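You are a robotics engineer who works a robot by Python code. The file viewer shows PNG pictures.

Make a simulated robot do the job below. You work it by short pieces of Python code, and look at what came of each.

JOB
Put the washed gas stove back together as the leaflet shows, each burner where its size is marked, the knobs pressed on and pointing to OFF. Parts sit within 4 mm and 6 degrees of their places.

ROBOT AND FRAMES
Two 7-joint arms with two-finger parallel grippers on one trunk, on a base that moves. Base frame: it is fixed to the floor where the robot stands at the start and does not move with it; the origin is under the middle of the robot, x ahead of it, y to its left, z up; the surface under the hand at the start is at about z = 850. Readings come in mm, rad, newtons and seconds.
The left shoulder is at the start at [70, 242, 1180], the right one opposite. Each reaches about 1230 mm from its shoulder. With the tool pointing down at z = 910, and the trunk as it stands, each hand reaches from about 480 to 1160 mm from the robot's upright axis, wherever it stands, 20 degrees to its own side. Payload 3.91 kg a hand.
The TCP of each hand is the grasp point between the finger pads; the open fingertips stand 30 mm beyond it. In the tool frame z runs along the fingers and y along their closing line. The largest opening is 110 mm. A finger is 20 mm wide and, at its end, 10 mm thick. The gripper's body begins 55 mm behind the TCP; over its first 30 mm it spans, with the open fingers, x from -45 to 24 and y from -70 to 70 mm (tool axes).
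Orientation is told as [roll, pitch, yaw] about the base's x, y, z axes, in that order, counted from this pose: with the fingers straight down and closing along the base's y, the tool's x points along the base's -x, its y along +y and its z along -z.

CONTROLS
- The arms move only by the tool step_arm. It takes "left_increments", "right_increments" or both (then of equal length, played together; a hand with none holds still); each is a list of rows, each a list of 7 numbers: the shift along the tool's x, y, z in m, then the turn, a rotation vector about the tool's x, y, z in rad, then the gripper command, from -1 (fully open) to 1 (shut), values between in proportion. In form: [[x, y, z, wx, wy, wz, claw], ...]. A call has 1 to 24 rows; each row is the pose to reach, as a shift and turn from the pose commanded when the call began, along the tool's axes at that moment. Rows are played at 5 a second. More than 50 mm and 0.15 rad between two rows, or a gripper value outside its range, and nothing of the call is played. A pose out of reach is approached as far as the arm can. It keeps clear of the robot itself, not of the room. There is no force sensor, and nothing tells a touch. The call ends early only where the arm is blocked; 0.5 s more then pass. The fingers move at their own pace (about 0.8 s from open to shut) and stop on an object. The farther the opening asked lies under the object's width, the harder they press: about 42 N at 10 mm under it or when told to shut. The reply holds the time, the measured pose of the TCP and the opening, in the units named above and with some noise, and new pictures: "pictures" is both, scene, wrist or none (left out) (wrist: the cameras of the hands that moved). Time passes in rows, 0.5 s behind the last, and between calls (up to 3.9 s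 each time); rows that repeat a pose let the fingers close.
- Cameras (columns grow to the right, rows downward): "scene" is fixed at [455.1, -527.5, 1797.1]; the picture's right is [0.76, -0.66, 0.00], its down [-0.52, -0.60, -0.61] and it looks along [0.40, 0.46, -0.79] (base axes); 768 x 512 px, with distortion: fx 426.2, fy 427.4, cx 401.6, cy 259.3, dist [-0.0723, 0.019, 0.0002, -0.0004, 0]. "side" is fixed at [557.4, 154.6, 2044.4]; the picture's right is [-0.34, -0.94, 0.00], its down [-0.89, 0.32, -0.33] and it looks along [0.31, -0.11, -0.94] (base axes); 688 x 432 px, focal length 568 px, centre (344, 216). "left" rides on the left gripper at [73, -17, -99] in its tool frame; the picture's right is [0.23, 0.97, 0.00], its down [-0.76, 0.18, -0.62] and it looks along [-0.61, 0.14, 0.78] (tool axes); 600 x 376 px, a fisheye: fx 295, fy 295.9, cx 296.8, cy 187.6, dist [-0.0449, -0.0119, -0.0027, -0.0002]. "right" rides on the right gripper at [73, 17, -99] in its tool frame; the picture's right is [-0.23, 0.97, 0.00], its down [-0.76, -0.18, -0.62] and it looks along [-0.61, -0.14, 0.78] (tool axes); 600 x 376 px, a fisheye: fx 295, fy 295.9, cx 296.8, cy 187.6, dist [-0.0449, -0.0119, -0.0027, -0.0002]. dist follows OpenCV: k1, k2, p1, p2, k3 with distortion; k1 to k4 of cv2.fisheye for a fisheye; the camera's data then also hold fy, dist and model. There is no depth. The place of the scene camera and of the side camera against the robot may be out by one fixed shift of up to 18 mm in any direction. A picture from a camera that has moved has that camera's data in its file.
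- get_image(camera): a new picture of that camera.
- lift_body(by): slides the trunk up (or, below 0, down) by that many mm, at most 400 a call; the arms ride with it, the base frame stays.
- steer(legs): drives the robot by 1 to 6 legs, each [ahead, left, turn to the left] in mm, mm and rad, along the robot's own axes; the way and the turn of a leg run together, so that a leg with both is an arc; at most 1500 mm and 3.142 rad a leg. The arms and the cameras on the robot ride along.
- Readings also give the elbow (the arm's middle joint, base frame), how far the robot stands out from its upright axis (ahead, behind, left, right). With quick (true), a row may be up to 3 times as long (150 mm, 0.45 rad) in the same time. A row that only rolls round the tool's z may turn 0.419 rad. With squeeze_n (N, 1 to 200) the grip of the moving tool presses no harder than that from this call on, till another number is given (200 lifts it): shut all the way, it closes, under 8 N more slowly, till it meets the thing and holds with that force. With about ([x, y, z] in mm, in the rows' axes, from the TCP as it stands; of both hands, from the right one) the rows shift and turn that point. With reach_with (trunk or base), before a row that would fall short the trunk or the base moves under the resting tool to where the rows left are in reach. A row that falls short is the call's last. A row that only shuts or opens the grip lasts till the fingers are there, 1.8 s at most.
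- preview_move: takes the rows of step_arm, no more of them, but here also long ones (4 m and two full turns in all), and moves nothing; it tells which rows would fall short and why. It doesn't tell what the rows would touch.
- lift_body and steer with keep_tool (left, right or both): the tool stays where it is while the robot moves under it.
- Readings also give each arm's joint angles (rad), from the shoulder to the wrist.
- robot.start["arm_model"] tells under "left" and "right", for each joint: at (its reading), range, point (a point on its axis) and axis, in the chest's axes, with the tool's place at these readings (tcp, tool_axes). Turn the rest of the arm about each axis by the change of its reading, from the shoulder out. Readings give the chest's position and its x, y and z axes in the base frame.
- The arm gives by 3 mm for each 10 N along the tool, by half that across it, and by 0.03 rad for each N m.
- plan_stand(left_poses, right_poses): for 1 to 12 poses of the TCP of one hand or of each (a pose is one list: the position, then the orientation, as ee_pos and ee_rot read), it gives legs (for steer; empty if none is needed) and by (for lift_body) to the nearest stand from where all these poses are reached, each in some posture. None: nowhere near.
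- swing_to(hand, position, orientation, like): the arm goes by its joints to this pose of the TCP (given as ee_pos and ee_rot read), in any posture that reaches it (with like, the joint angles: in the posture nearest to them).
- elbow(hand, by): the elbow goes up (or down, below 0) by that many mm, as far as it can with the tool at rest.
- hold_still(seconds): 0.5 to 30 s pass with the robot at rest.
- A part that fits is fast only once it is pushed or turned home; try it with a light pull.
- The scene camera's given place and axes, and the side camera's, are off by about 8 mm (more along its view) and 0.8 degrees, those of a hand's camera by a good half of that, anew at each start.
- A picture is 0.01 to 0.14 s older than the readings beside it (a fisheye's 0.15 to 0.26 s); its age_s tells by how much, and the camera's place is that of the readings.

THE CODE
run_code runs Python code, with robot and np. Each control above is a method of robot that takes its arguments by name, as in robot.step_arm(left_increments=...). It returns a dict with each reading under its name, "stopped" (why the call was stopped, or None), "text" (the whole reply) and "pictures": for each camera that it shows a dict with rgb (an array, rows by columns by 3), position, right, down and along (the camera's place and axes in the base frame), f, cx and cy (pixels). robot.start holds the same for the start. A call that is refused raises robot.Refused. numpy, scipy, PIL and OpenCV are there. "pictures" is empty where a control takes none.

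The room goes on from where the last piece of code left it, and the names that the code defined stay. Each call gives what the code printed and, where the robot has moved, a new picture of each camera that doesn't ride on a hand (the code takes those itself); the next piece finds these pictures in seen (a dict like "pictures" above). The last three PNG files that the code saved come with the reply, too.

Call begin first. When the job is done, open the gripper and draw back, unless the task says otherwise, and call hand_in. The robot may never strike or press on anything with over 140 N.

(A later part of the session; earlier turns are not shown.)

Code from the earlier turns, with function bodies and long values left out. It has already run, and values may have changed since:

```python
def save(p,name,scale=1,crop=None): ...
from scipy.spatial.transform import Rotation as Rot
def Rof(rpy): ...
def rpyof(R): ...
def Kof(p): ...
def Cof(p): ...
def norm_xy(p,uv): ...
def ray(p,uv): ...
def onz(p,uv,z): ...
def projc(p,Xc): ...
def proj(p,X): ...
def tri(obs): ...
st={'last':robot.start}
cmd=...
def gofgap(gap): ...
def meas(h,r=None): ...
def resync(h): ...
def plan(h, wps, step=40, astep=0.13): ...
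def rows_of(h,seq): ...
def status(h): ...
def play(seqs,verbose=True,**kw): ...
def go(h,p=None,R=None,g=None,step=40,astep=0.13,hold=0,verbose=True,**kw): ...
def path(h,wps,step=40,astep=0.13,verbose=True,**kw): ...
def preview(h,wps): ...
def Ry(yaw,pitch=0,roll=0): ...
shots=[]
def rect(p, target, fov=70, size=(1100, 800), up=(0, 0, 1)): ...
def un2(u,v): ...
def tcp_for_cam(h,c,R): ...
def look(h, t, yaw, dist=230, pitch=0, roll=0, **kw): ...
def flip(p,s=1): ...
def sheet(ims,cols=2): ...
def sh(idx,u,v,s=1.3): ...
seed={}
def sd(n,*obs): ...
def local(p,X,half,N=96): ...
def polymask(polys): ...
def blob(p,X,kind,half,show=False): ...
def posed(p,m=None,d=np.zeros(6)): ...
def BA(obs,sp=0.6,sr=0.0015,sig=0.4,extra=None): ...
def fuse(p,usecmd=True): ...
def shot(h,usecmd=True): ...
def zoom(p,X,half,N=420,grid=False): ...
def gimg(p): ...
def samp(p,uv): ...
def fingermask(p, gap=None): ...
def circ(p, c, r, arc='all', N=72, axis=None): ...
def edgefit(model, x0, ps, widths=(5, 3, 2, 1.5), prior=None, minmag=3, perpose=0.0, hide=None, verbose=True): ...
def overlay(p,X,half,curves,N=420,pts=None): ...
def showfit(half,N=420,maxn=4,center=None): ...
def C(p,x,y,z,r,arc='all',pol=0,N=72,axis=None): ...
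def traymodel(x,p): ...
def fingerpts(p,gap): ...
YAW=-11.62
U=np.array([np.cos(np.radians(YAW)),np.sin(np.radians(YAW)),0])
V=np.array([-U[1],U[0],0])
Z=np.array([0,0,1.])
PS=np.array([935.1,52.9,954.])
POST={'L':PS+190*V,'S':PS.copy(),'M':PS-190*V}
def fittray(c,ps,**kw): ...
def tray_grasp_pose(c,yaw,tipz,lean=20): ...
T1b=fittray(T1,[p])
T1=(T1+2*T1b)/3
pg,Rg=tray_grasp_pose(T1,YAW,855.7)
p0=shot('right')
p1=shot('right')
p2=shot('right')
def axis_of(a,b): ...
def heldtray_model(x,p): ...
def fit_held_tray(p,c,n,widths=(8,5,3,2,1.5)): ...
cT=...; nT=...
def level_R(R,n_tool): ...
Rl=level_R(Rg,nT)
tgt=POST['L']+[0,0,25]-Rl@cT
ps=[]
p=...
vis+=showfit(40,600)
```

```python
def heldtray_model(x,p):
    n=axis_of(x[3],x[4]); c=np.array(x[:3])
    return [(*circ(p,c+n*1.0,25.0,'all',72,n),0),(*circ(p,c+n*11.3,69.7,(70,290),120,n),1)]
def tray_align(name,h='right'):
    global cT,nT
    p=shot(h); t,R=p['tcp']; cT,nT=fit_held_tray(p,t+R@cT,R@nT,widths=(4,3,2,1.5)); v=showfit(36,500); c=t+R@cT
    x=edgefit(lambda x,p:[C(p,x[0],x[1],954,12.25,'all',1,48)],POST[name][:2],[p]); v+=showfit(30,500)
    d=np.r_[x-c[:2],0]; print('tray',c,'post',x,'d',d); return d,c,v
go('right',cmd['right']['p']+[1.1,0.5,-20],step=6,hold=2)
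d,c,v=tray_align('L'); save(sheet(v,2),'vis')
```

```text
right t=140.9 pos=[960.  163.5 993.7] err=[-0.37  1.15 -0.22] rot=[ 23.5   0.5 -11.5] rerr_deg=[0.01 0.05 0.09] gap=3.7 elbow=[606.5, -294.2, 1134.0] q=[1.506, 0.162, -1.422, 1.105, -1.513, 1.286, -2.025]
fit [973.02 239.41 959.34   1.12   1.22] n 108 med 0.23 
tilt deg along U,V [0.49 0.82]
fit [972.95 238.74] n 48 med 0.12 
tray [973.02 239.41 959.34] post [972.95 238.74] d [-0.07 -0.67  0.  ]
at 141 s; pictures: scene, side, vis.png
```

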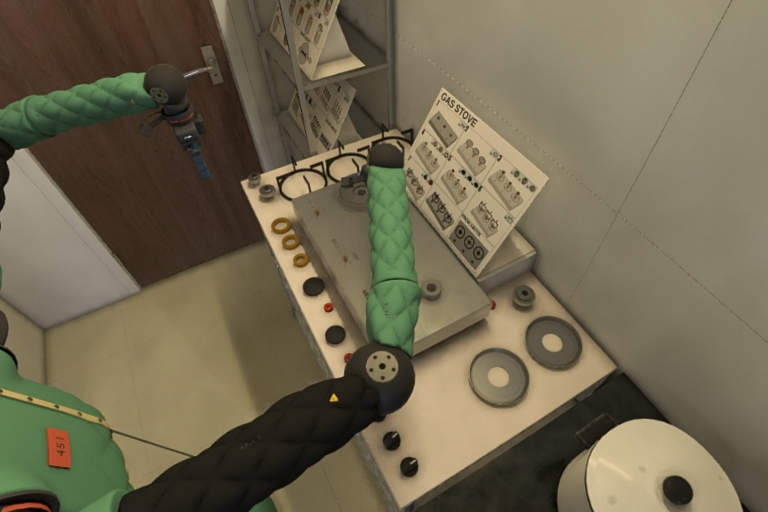

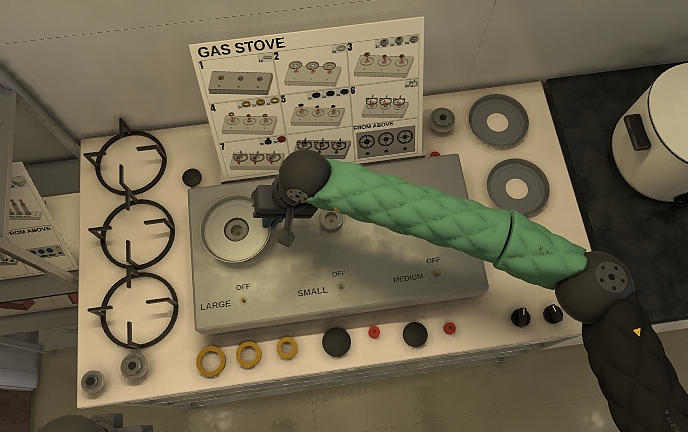

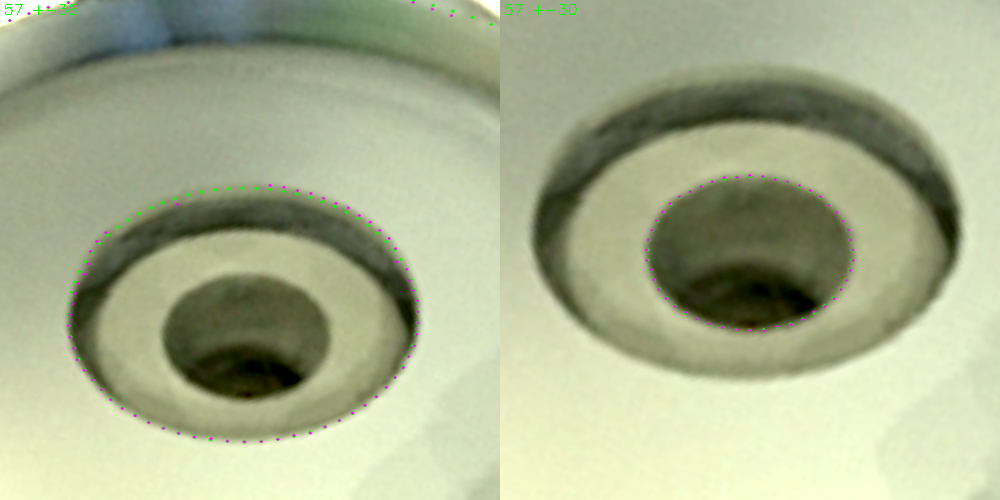

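```python
go('right',cmd['right']['p']+d*0.8,hold=0,verbose=False)
go('right',cmd['right']['p']+[0,0,-12],step=3,hold=1)
d,c,v=tray_align('L')
if c[2]<950:
    go('right',cmd['right']['p']+[d[0]*0.5,d[1]*0.5,935.5-c[2]],step=3,hold=1)
    d,c,v2=tray_align('L'); v+=v2
save(sheet(v,2),'vis')
```

```text
right t=142.4 pos=[960.5 161.6 983.2] err=[ 0.18 -0.21  1.28] rot=[ 23.5   0.6 -11.4] rerr_deg=[0.04 0.16 0.2 ] gap=3.7 elbow=[607.3, -296.6, 1131.2] q=[1.494, 0.166, -1.428, 1.108, -1.518, 1.276, -2.026]
fit [973.21 238.49 947.76   1.69   0.74] n 116 med 0.18 
tilt deg along U,V [0.86 0.61]
fit [972.08 237.35] n 48 med 0.12 
tray [973.21 238.49 947.76] post [972.08 237.35] d [-1.13 -1.13  0.  ]
right t=143.7 pos=[959.6 163.4 970. ] err=[-0.15  2.16  0.35] rot=[ 23.7   0.3 -11.5] rerr_deg=[ 0.09 -0.14  0.09] gap=3.7 elbow=[609.7, -296.9, 1124.7] q=[1.482, 0.168, -1.431, 1.11, -1.525, 1.262, -2.03]
fit [971.79 238.11 937.48   3.16  -1.06] n 85 med 0.19 
tilt deg along U,V [ 1.9  -0.23]
fit [971.92 238.52] n 48 med 0.12 
tray [971.79 238.11 937.48] post [971.92 238.52] d [0.13 0.41 0.  ]
at 144 s; pictures: scene, side, vis.png
```

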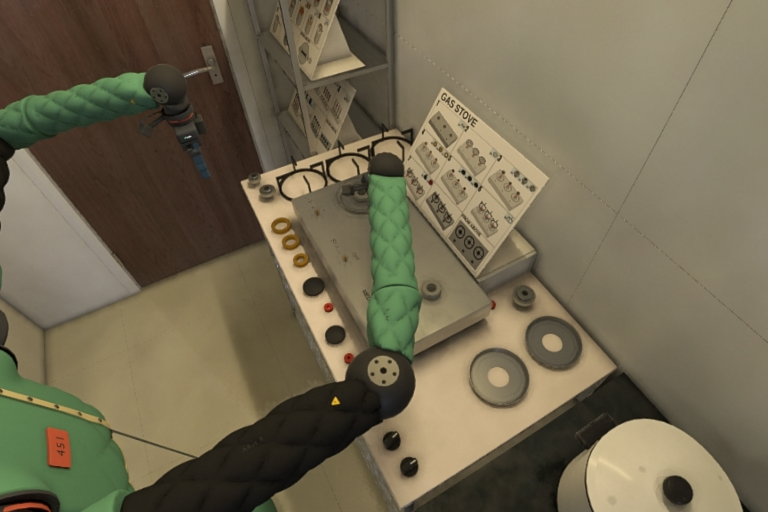

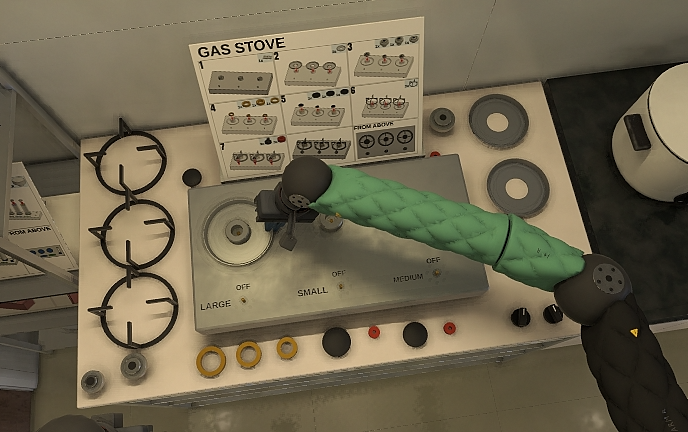

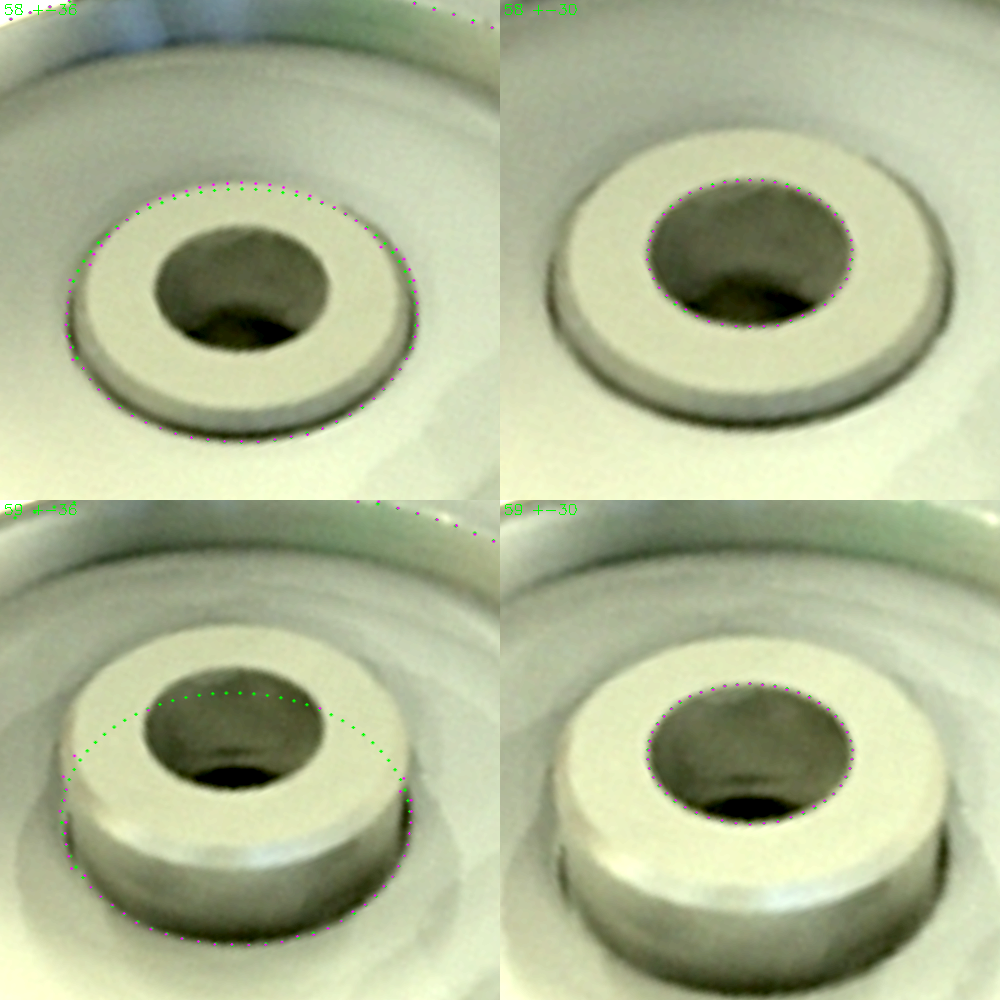

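```python
Rc=cmd['right']['R']; pc=cmd['right']['p']
path('right',[dict(g=gofgap(11),hold=3),dict(p=pc-Rc[:,2]*25,step=6),dict(p=pc-Rc[:,2]*25+[0,0,30],step=15,hold=1)])
p=shot('right'); fit_held_tray(p,POST['L']-[0,0,20],Z); v=showfit(85,600)
T2=np.array([894.4,-370.8,850]); Y2=YAW-90
pg,Rg=tray_grasp_pose(T2,Y2,856.2)
path('right',[dict(p=cmd['right']['p']+[-20,-20,40]),dict(p=pg+[0,0,170],R=Rg,g=gofgap(12),step=35),dict(p=pg-Rg[:,2]*25,step=20,hold=2)])
p=shot('right'); T2=fittray(T2,[p],widths=(8,5,3,2)); v+=showfit(85,600)
save(sheet(v,2),'vis'); save(flip(p,2),'R')
```

```text
right t=146.7 pos=[ 957.2  153.4 1022.4] err=[-0.73  1.98 -0.17] rot=[ 23.6   0.5 -11.5] rerr_deg=[ 0.06 -0.02  0.09] gap=10.5 elbow=[608.9, -304.7, 1152.2] q=[1.529, 0.183, -1.408, 1.131, -1.499, 1.312, -2.014]
fit [972.39 238.16 941.26   2.83   4.9 ] n 80 med 0.16 
tilt deg along U,V [1.02 3.07]
right t=153.5 pos=[ 811.2 -353.6  907. ] err=[ 0.92 -0.1  -0.88] rot=[  19.9    0.2 -101.1] rerr_deg=[0.18 0.03 0.49] gap=11.5 elbow=[376.9, -684.6, 1137.7] q=[1.496, 1.03, -1.613, 1.864, -1.951, 1.302, -0.48]
fit [ 894.92 -370.91] n 95 med 0.13
at 154 s; pictures: scene, side, vis.png, R.png
```

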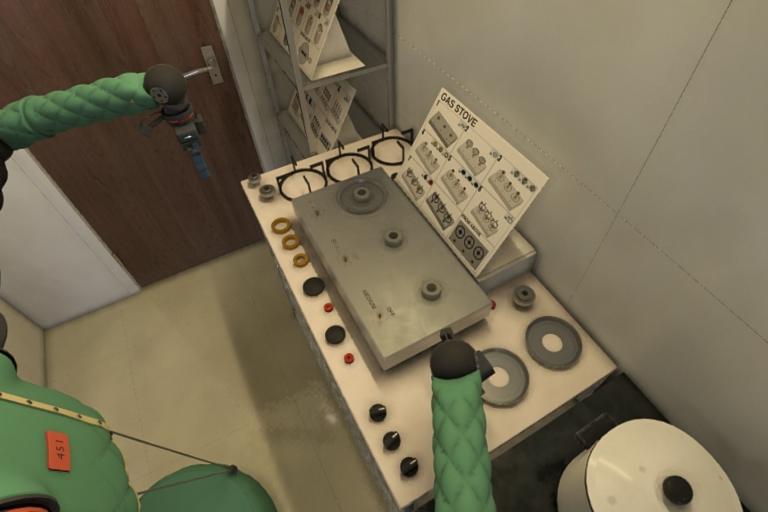

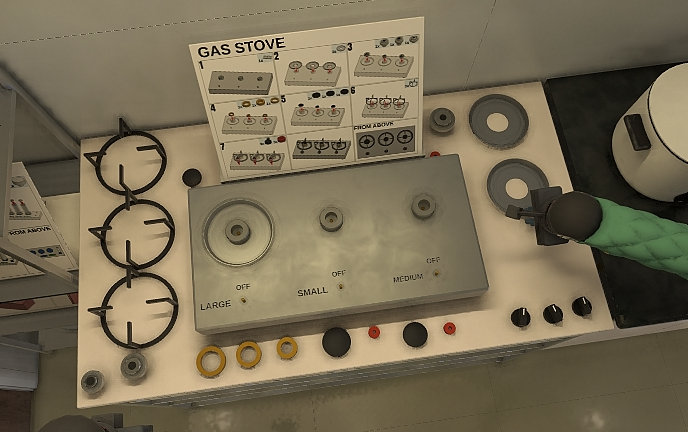

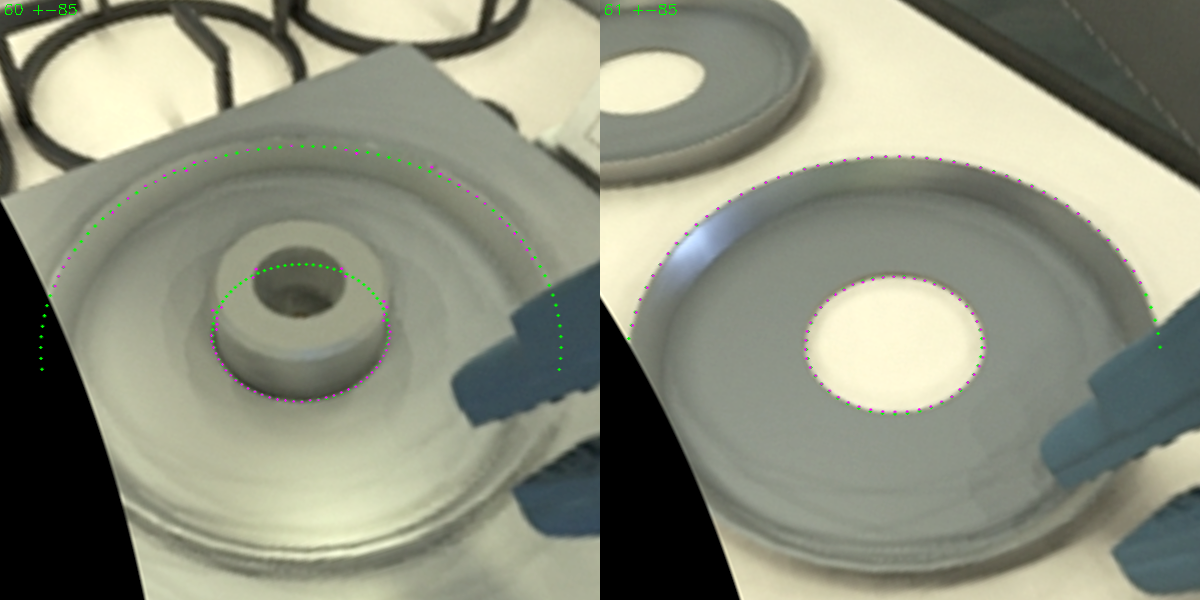

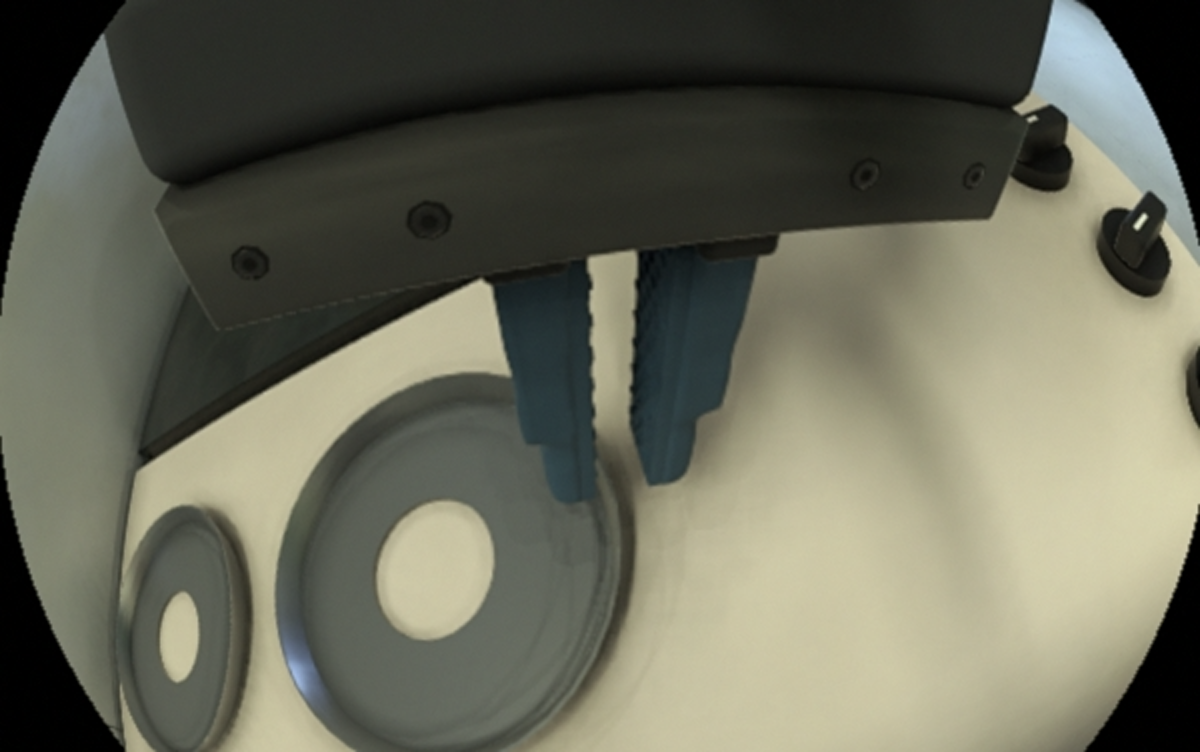

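```python
def tray_pick(T,yaw,h='right'):
    global cT,nT
    pg,Rg=tray_grasp_pose(T,yaw,856.2); pg=pg+Rg[:,1]*1.3
    path(h,[dict(p=pg,R=Rg,step=8,hold=1),dict(p=pg+Rg[:,2]*1.3,g=1,hold=4),dict(p=pg+[0,0,35],step=7,hold=2)])
    p=shot(h); t,R=p['tcp']; cT,nT=fit_held_tray(p,t+R@[1,58,63],R@[0,0.4,-0.92]); print(cT,nT)
    return showfit(85,500)
def tray_carry(name,h='right'):
    Rl=level_R(cmd[h]['R'],nT); tgt=POST[name]+[0,0,8]-Rl@cT
    path(h,[dict(p=cmd[h]['p']+[0,0,120],R=Rl,step=20),dict(p=[tgt[0],tgt[1],1035],step=25),dict(p=tgt,step=10,hold=2)])
    return tray_align(name,h)
v=tray_pick(T2,Y2)
assert 2<st['last']['right_finger_gap']<6
d,c,v2=tray_carry('S'); save(sheet(v+v2,3),'vis')
```

```text
right t=157.2 pos=[ 822.1 -354.8  920.4] err=[1.73 0.78 0.56] rot=[  19.7    0.1 -101.6] rerr_deg=[ 0.13  0.33 -0.02] gap=3.8 elbow=[385.5, -680.0, 1140.1] q=[1.499, 1.018, -1.592, 1.84, -1.937, 1.323, -0.492]
fit [ 894.44 -372.64  880.98    7.27   -2.59] n 105 med 0.13 
tilt deg along U,V [ 4.36 -0.61]
[-2.55 57.28 62.19] [-0.01  0.41 -0.91]
right t=164.0 pos=[859.2  72.7 995.6] err=[-0.38  1.27  0.31] rot=[  24.4   -0.6 -101.8] rerr_deg=[-0.01 -0.21 -0.11] gap=3.8 elbow=[593.2, -383.1, 1172.7] q=[1.587, 0.328, -1.569, 1.607, -1.986, 1.545, -0.084]
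fit [935.42  53.35 961.13   0.19  -0.86] n 123 med 0.27 
tilt deg along U,V [ 0.21 -0.46]
fit [934.88  52.16] n 48 med 0.14 
tray [935.42  53.35 961.13] post [934.88  52.16] d [-0.54 -1.19  0.  ]
at 164 s; pictures: scene, side, vis.png
```

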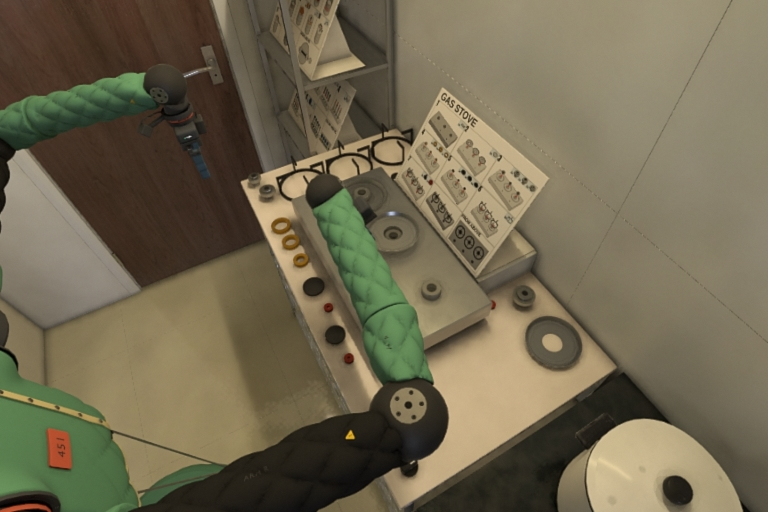

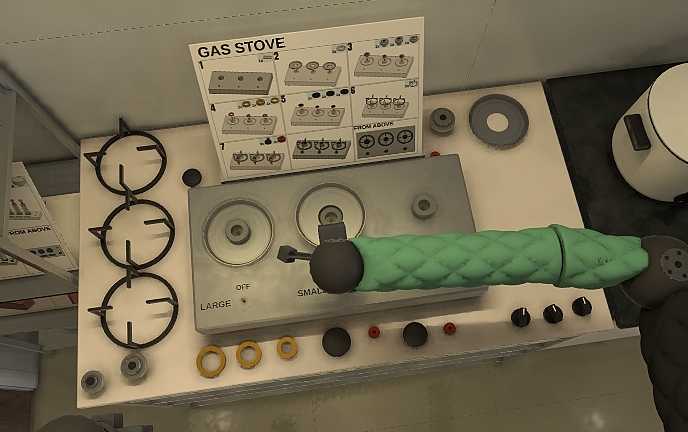

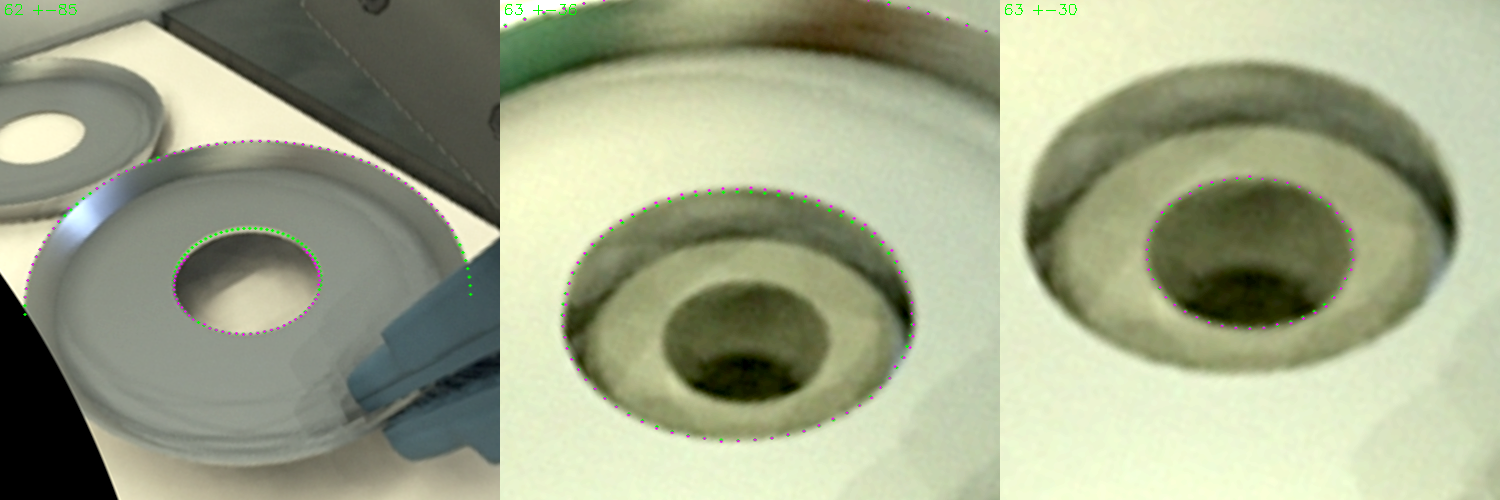

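```python
def tray_down(name,d,c,h='right'):
    p0=cmd[h]['p']+d*0.8
    path(h,[dict(p=p0+[0,0,-2]),dict(p=p0+[0,0,947-c[2]],step=3,hold=1)])
    d,c2,v=tray_align(name,h)
    assert c2[2]<950.5
    go(h,p0+[0,0,935.8-c[2]],step=3,hold=1)
    p=shot(h); v.append(zoom(p,POST[name]-[0,0,10],36,500))
    Rc=cmd[h]['R']; pc=cmd[h]['p']
    path(h,[dict(g=gofgap(11),hold=3),dict(p=pc-Rc[:,2]*25,step=6),dict(p=pc-Rc[:,2]*25+[0,0,30],step=15,hold=1)])
    p=shot(h); v.append(zoom(p,POST[name]-[0,0,15],85,500))
    return v
v=tray_down('S',d,c)
T3=np.array([1060.8,-401.8,850])
pg,Rg=tray_grasp_pose(T3,Y2,856.2)
path('right',[dict(p=cmd['right']['p']+[0,-20,30]),dict(p=[900,-350,1060],R=Rg,g=gofgap(12),step=35),dict(p=pg-Rg[:,2]*90,step=30),dict(p=pg-Rg[:,2]*25,step=20,hold=2)])
p=shot('right'); T3=fittray(T3,[p],widths=(8,5,3,2)); v+=showfit(85,500)
save(sheet(v[1:],2),'vis')
```

```text
right t=166.3 pos=[859.1  71.3 980.5] err=[-0.05  0.82 -0.66] rot=[  24.4   -0.6 -101.8] rerr_deg=[-0.01 -0.21 -0.11] gap=3.8 elbow=[591.6, -383.7, 1173.2] q=[1.587, 0.33, -1.592, 1.609, -1.988, 1.524, -0.075]
fit [935.9   51.35 945.15   0.1    0.5 ] n 103 med 0.25 
tilt deg along U,V [-0.    0.29]
fit [934.21  53.33] n 48 med 0.11 
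tray [935.9   51.35 945.15] post [934.21  53.33] d [-1.7   1.98  0.  ]
right t=167.4 pos=[858.9  71.2 971.5] err=[-0.25  0.72  1.54] rot=[  24.4   -0.6 -101.8] rerr_deg=[-0.01 -0.21 -0.11] gap=3.8 elbow=[595.3, -382.0, 1165.5] q=[1.576, 0.33, -1.599, 1.611, -2.0, 1.515, -0.068]
right t=170.4 pos=[ 850.7   73.6 1022.9] err=[1.52 0.82 0.13] rot=[  24.4   -0.7 -101.5] rerr_deg=[-0.19 -0.23  0.17] gap=10.6 elbow=[592.3, -382.8, 1191.7] q=[1.625, 0.333, -1.564, 1.63, -1.95, 1.567, -0.073]
right t=175.2 pos=[ 978.4 -384.5  908. ] err=[1.72 0.   0.12] rot=[  20.1   -0.2 -101.5] rerr_deg=[-0.24 -0.01  0.15] gap=11.6 elbow=[466.8, -607.9, 1129.3] q=[1.471, 0.815, -1.55, 1.388, -1.888, 1.258, -0.749]
fit [1063.15 -402.18] n 94 med 0.51
at 175 s; pictures: scene, side, vis.png
```

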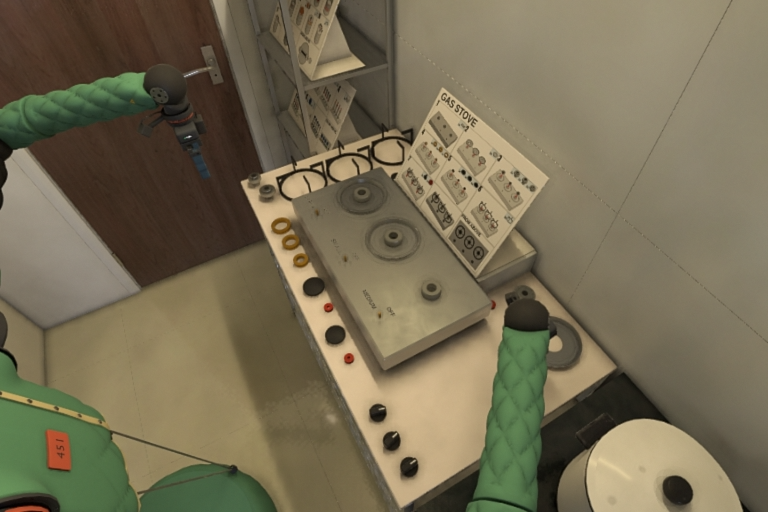

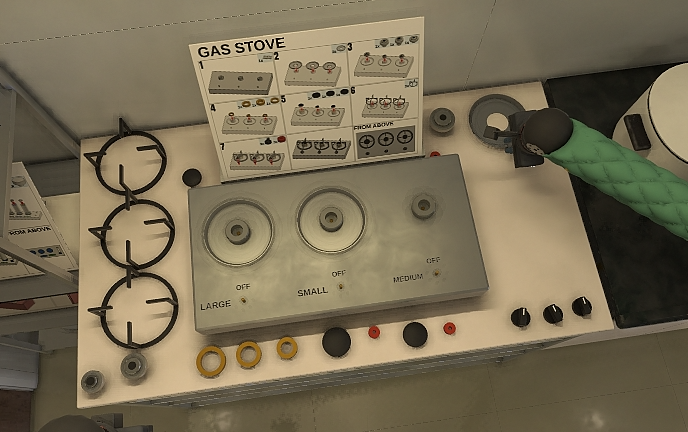

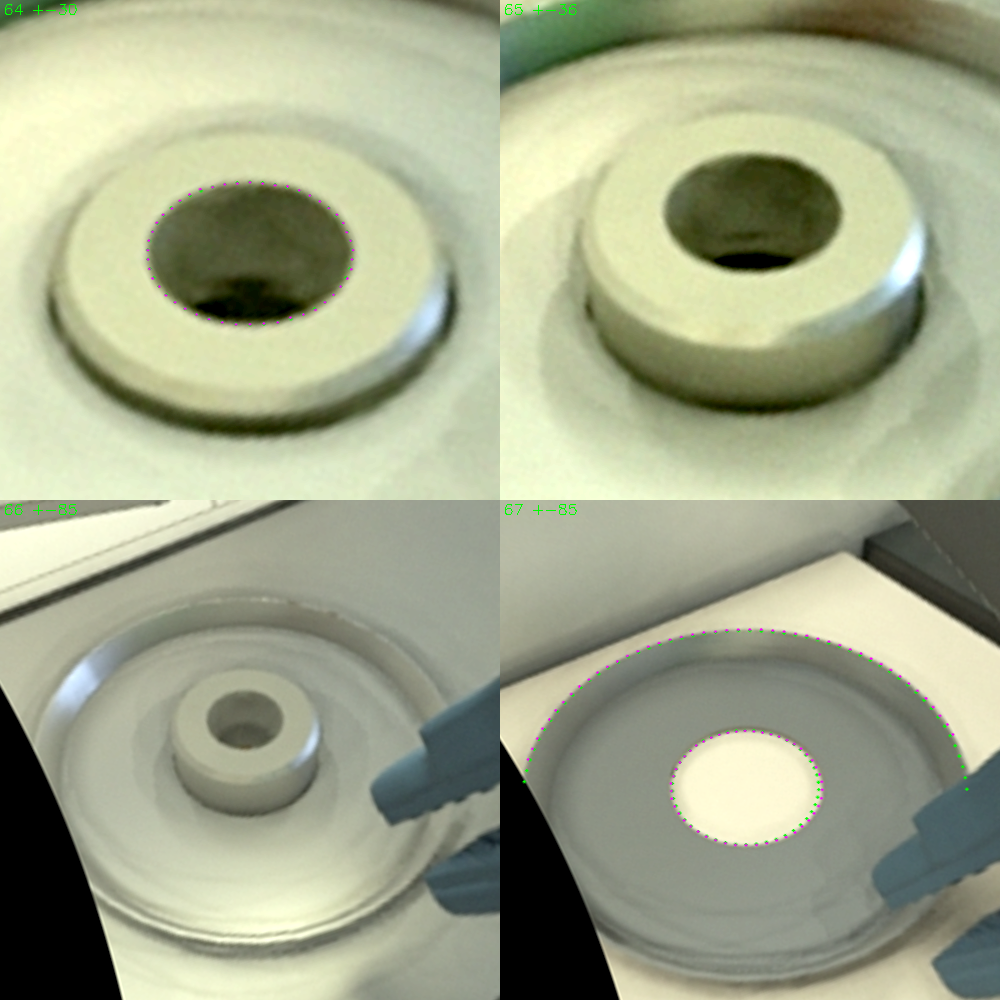

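```python
v=tray_pick((T3+np.array([1060.8,-401.8,850]))/2,Y2)
assert 2<st['last']['right_finger_gap']<6
go('right',cmd['right']['p']-U*170+[0,0,20],step=20,verbose=False)
d,c,v2=tray_carry('M'); save(sheet(v+v2,3),'vis')
```

```text
right t=178.9 pos=[ 989.8 -385.2  922.4] err=[2.38 1.46 2.56] rot=[  19.9    0.  -101.4] rerr_deg=[0.01 0.06 0.21] gap=1.4 elbow=[470.7, -605.9, 1132.2] q=[1.48, 0.799, -1.536, 1.353, -1.876, 1.271, -0.775]
fit [1063.41 -393.48  879.64    8.5    -1.86] n 103 med 0.19 
tilt deg along U,V [ 4.97 -0.06]
[ 7.17 56.18 64.42] [-0.    0.42 -0.91]
Traceback (most recent call last):
  File "code31", line 3, in <module>
    assert 2<st['last']['right_finger_gap']<6
           ^^^^^^^^^^^^^^^^^^^^^^^^^^^^^^^^^^
AssertionError
at 179 s; pictures: scene, side
```

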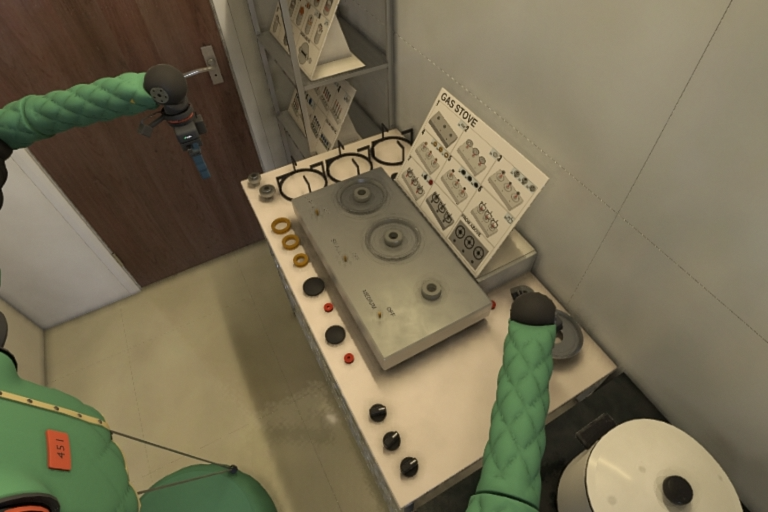

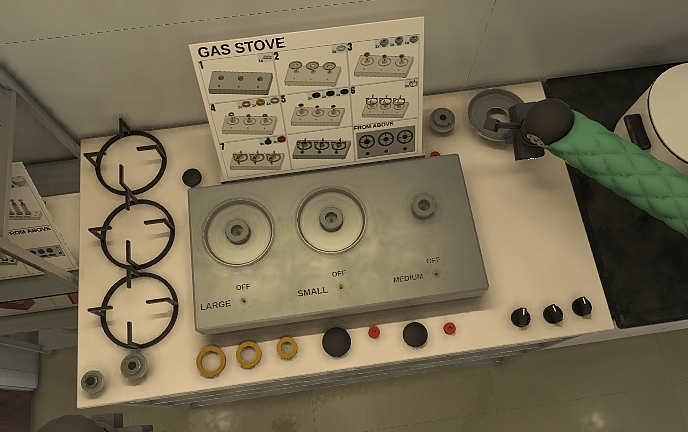

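```python
c0=cT.copy()
go('right',cmd['right']['p']-U*170,step=15,hold=2)
p=shot('right'); t,R=p['tcp']; cT,nT=fit_held_tray(p,t+R@cT,R@nT); print(c0,cT,nT); v=showfit(85,500)
if np.linalg.norm(cT-c0)<2.5:
    d,c,v2=tray_carry('M'); v+=v2
save(sheet(v,3),'vis')
```

```text
right t=182.0 pos=[ 822.6 -352.5  920.4] err=[ 1.69 -0.08  0.56] rot=[  19.9    0.  -101.4] rerr_deg=[0.01 0.06 0.21] gap=1.4 elbow=[385.2, -682.7, 1139.9] q=[1.471, 1.014, -1.564, 1.838, -1.951, 1.33, -0.497]
fit [ 896.54 -359.87  879.13    8.48   -2.76] n 105 med 0.12 
tilt deg along U,V [ 5.06 -0.57]
[ 7.17 56.18 64.42] [ 7.49 55.91 63.92] [-0.01  0.42 -0.91]
right t=186.4 pos=[ 819.6 -123.4  997.4] err=[0.3  1.13 1.01] rot=[  24.9   -0.6 -101.4] rerr_deg=[0.01 0.07 0.23] gap=1.4 elbow=[510.4, -557.8, 1167.7] q=[1.55, 0.691, -1.539, 1.878, -2.018, 1.518, -0.178]
fit [ 896.99 -132.56  962.99    0.78   -0.1 ] n 120 med 0.25 
tilt deg along U,V [0.45 0.04]
fit [ 897.33 -133.48] n 48 med 0.12 
tray [ 896.99 -132.56  962.99] post [ 897.33 -133.48] d [ 0.34 -0.92  0.  ]
at 186 s; pictures: scene, side, vis.png
```

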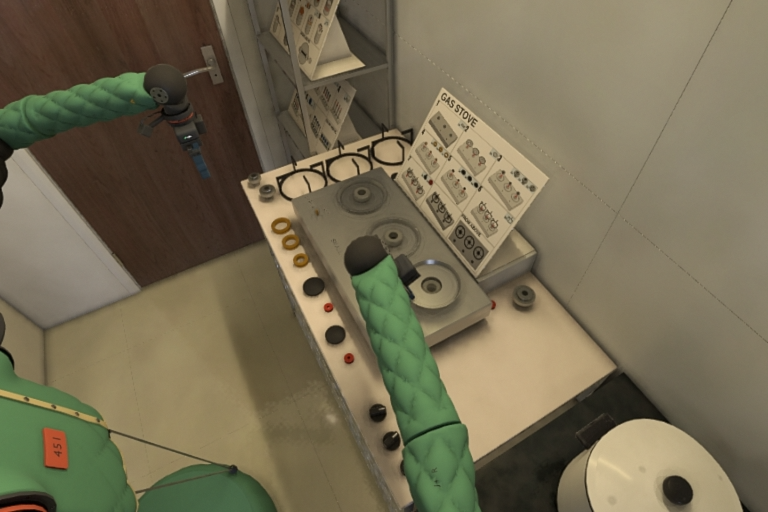

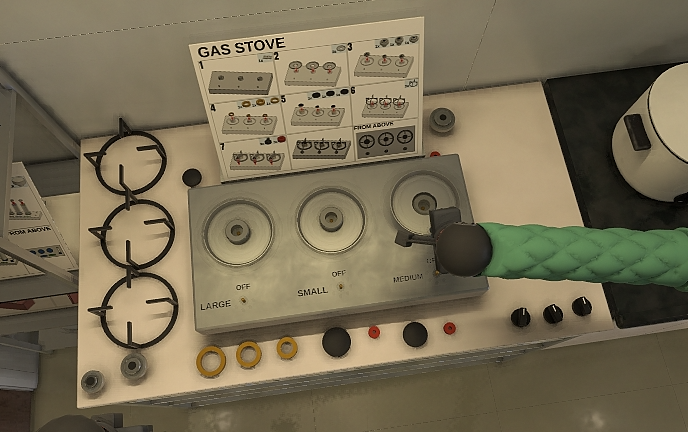

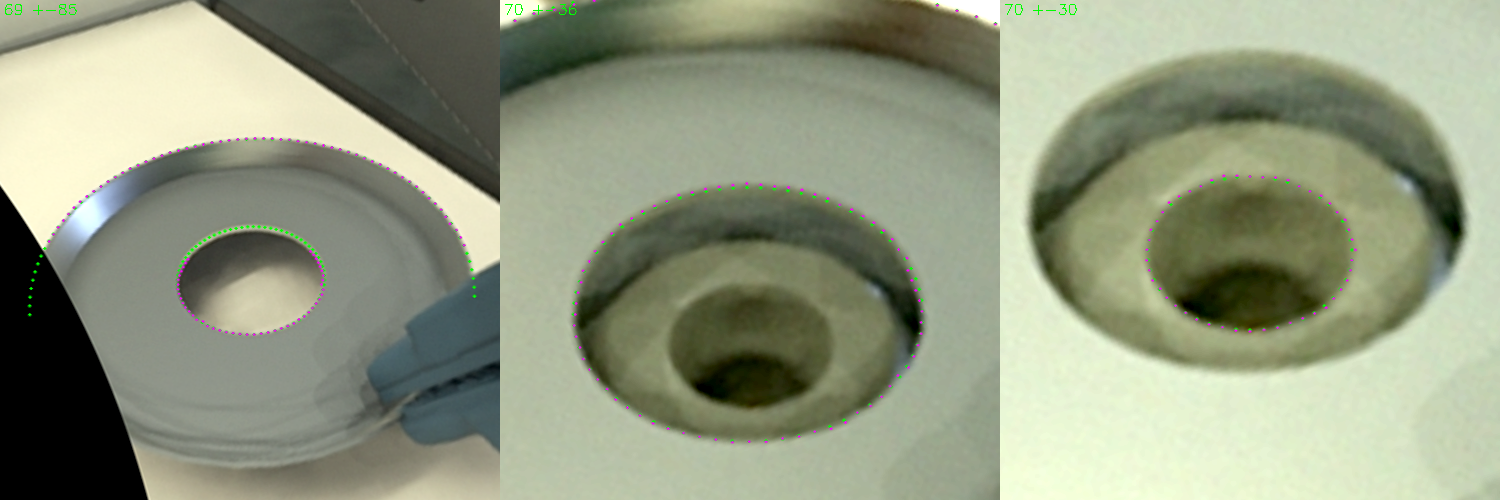

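```python
v=tray_down('M',d,c)
go('right',[800,-130,1070],Ry(YAW),g=-1,verbose=False)
pa=look('right',POST['M']-[0,0,12],YAW,250,pitch=-42,step=25)
pb=look('right',POST['S']-[0,0,12]+V*60,YAW,250,pitch=-42,step=25)
save(sheet([zoom(pa,POST['M']-[0,0,12],85,500),zoom(pb,POST['S']-[0,0,12],85,500),zoom(pb,POST['L']-[0,0,12],85,500)]+v[1:],3),'vis')
go('right',[850,-250,1070],Ry(YAW),verbose=False)
pc_=look('right',[1060,-290,865],YAW,280,step=25)
pd=look('right',[1070,-295,865],YAW+15,230,pitch=-20,step=25)
save(sheet([flip(pc_,1.3),flip(pd,1.3)]),'sheet')
```

```text
right t=187.9 pos=[ 819.1 -125.5  980.1] err=[-0.48 -0.23 -0.29] rot=[  24.9   -0.6 -101.4] rerr_deg=[0.01 0.07 0.23] gap=1.4 elbow=[510.4, -559.4, 1157.4] q=[1.532, 0.691, -1.548, 1.878, -2.037, 1.504, -0.173]
fit [ 896.54 -132.52  946.14    1.71   -0.83] n 88 med 0.17 
tilt deg along U,V [ 1.06 -0.27]
fit [ 895.07 -131.17] n 48 med 0.26 
tray [ 896.54 -132.52  946.14] post [ 895.07 -131.17] d [-1.48  1.35  0.  ]
right t=189.2 pos=[ 820.8 -125.   969.9] err=[1.22 0.27 0.71] rot=[  24.9   -0.6 -101.4] rerr_deg=[0.01 0.07 0.23] gap=1.4 elbow=[511.7, -561.7, 1151.7] q=[1.52, 0.691, -1.553, 1.876, -2.049, 1.496, -0.169]
right t=192.4 pos=[ 811.2 -121.5 1024.1] err=[1.92 1.42 2.25] rot=[  24.9   -0.7 -101.4] rerr_deg=[-0.11  0.09  0.23] gap=10.7 elbow=[508.0, -558.6, 1173.2] q=[1.569, 0.693, -1.515, 1.899, -1.991, 1.555, -0.175]
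74 right [ 797.6 -114.8 1030.2] err [ 1.25 -0.23  0.26] elbow [507.5, -566.2, 1197.9] q [1.618, 0.707, -1.635, 2.033, -2.297, 1.501, -1.573]
75 right [ 847.6  131.6 1029.9] err [ 0.89  1.29 -0.04] elbow [603.1, -337.9, 1202.9] q [1.609, 0.244, -1.625, 1.672, -2.278, 1.569, -1.494]
76 right [1032.9 -283.6 1027. ] err [0.26 0.96 0.35] elbow [562.4, -474.4, 1188.4] q [1.571, 0.51, -1.468, 0.972, -1.634, 1.649, -2.485]
77 right [1021.6 -300.1  970.8] err [-0.02  0.95  1.02] elbow [511.0, -555.9, 1149.4] q [1.489, 0.682, -1.478, 1.279, -1.829, 1.283, -2.585]
at 207 s; pictures: scene, side, vis.png, sheet.png
```

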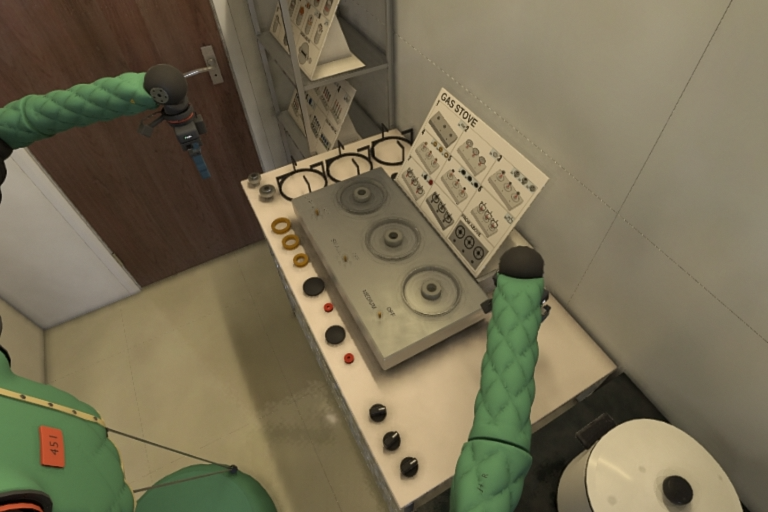

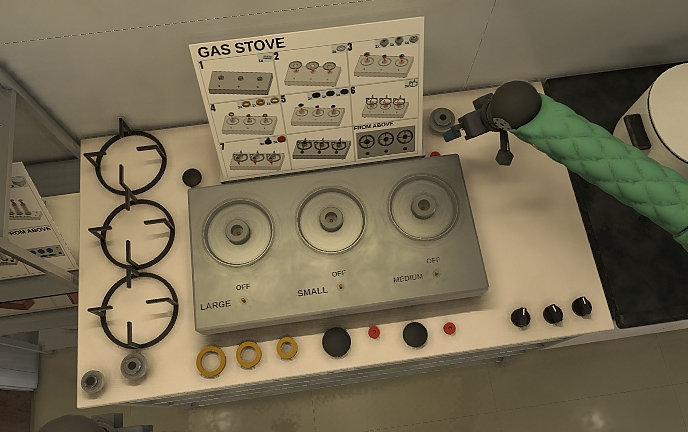

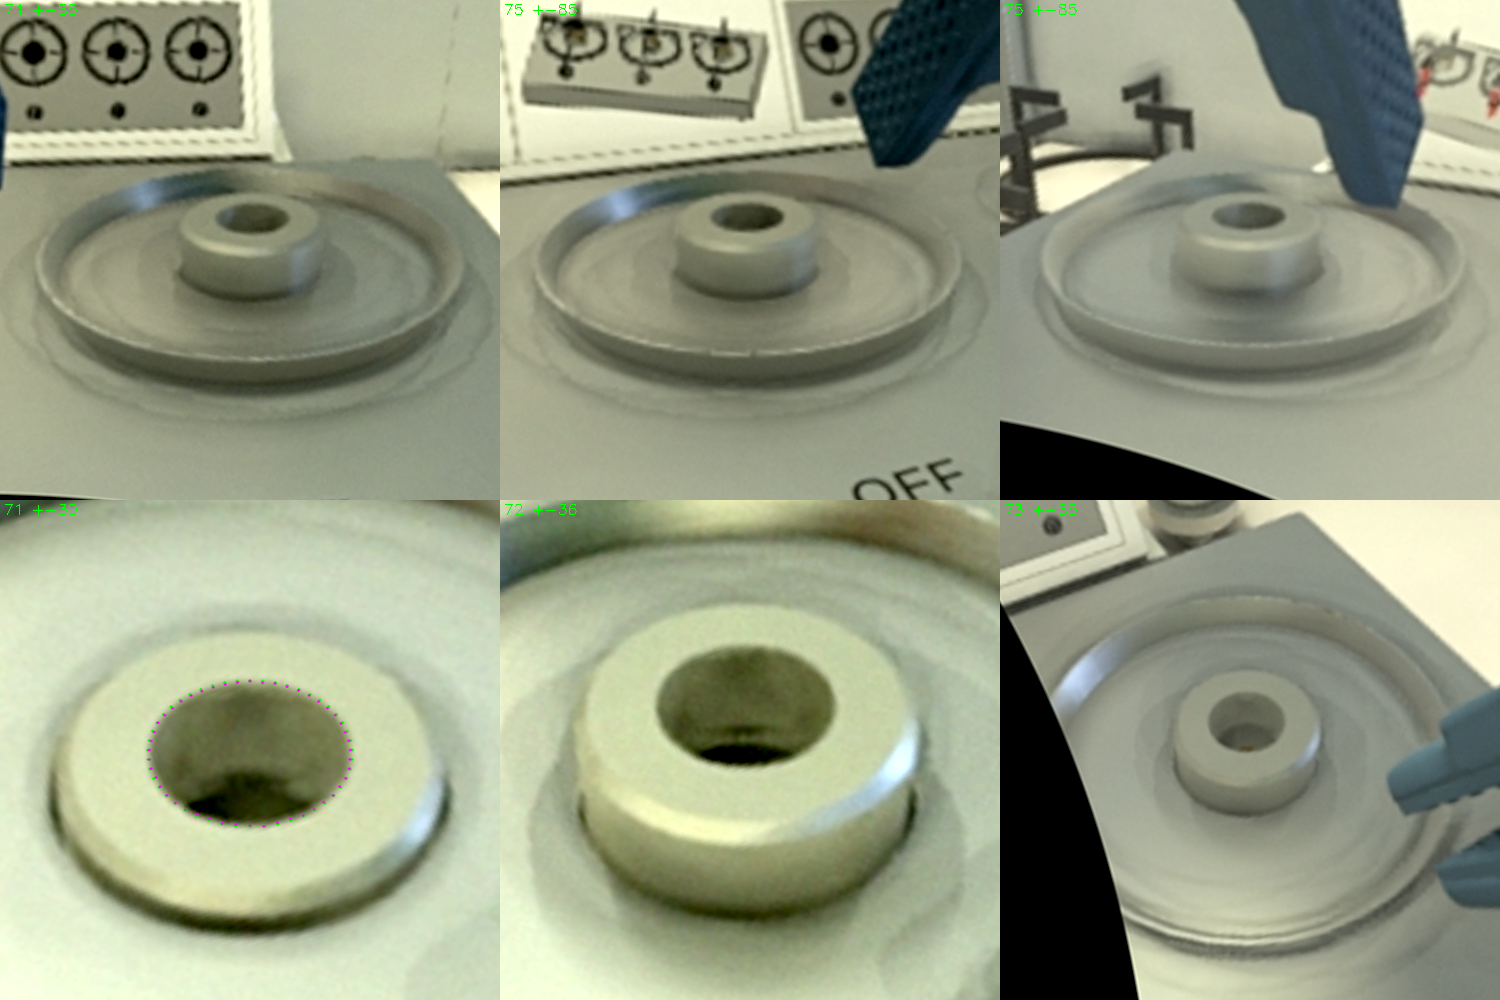

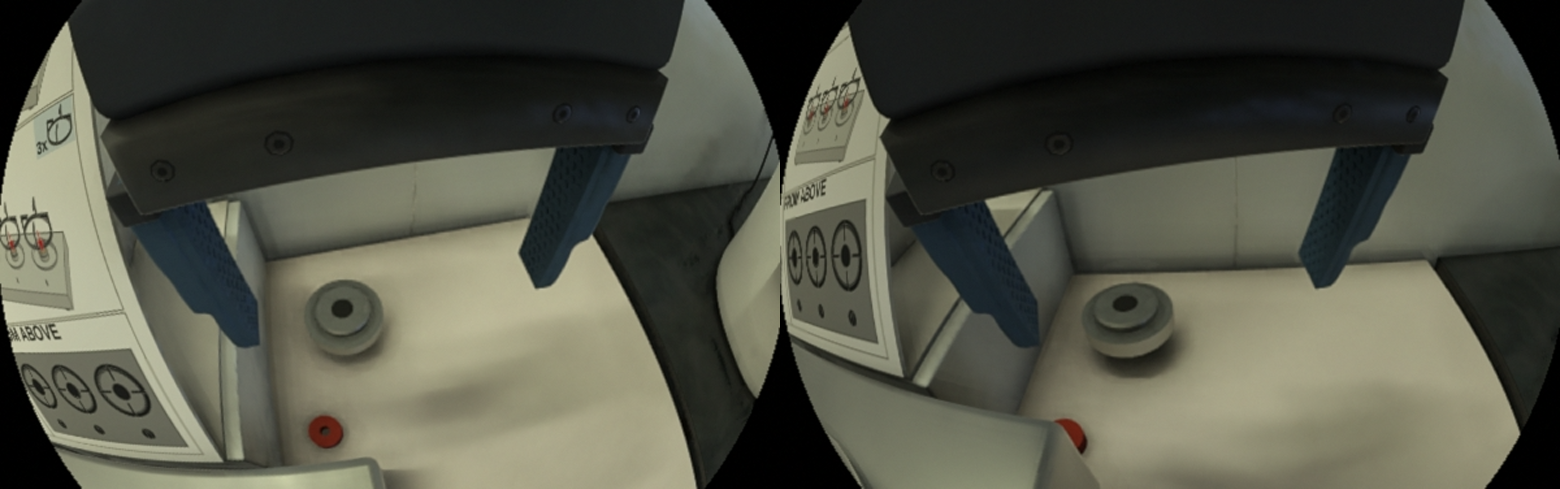

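```python
def uvw(X): d=np.array(X,float)-PS; return np.array([d@U,d@V,X[2]])
def W(u,v,z): return np.array([*(PS+u*U+v*V)[:2],z])
for n,ob in {'bodyL':[(76,342,308),(77,1126,303),(22,1045,790)],'red3':[(76,325,432),(22,1030,895)],'box bot':[(76,268,261),(77,1075,274)],'box top':[(76,239,201),(77,1054,189)],'leaf BR':[(76,222,460),(77,905,375)],'stove BR':[(76,378,460),(77,1050,422),(22,1040,914)],'table BR':[(77,1426,261),(22,1293,698)]}.items():
    X,r=tri([sh(*o) for o in ob]); seed[n]=X; print(n,X,uvw(X),np.abs(r).max())
print('leaf TR',uvw([1148.95,-216.9,1186.92]),'TL',uvw([1234.28,198.98,1187.3]),'BL',uvw([1095.64,233.15,918.13]))
def bodymodel(x,p,rb=None):
    # x: cx,cy,ztop,rhole,rflange,zflange_top,zflange_bot
    return [C(p,x[0],x[1],x[2],x[3],'all',1,40),C(p,x[0],x[1],x[5],x[4],(92,150),0,96),C(p,x[0],x[1],x[5],x[4],(-150,-92),0,96),C(p,x[0],x[1],x[6],x[4],(-80,80),0,96)]
v=[]
xb=edgefit(bodymodel,[*seed['bodyL'][:2],885,8,29,880,868],[shots[i] for i in(76,77,22)],perpose=0.5); v+=showfit(40,400,3); bodyL=xb
xb=edgefit(bodymodel,[799,596,885,8,21,880,868],[shots[i] for i in(39,38,11,10,42)],perpose=0.5); v+=showfit(40,400,3); bodyS=xb
xb=edgefit(bodymodel,[804,514,885,8,25,880,868],[shots[i] for i in(39,38,42,46,47)],perpose=0.5); v+=showfit(40,400,3); bodyM=xb
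save(sheet(v,3),'vis')
```

```text
bodyL [1099.72 -273.17  885.74] [ 226.92 -286.23  885.74] 1.3
red3 [1029.42 -227.29  848.47] [ 148.82 -255.45  848.47] 1.3
box bot [1193.31 -227.31  849.19] [ 309.36 -222.46  849.19] 0.0
box top [1193.82 -225.24  929.6 ] [ 309.45 -220.33  929.6 ] 1.6
leaf BR [1010.76 -175.36  932.67] [ 120.09 -208.34  932.67] 0.9
stove BR [ 984.75 -252.39  937.34] [ 110.13 -289.04  937.34] 3.4
table BR [1129.73 -552.11  844.41] [ 312.5  -553.4   844.41] 0.9
leaf TR [ 263.81 -221.2  1186.92] TL [ 263.62  203.35 1187.3 ] BL [120.94 208.89 918.13]
fit [1101.27 -272.85  885.01    7.73   29.11  878.73  867.41] n 302 med 0.12 dp [[0.6, -1.0, 0.5], [-0.2, 0.2, -0.3], [-0.3, 0.8, -0.2]]
fit [798.03 597.21 887.44   9.75  20.84 881.31 870.28] n 527 med 0.17 dp [[-0.1, -0.7, 0.2], [-0.5, 0.7, -0.5], [0.3, -0.0, 0.1], [0.1, -0.3, -0.3], [0.2, 0.3, 0.4]]
fit [799.61 514.14 887.33   7.59  24.7  881.14 869.82] n 504 med 0.13 dp [[-0.2, -0.9, 0.2], [-0.4, 0.5, -0.6], [0.3, 0.1, 0.2], [0.1, 0.3, 0.1], [0.2, -0.1, 0.0]]
at 207 s; pictures: vis.png
```

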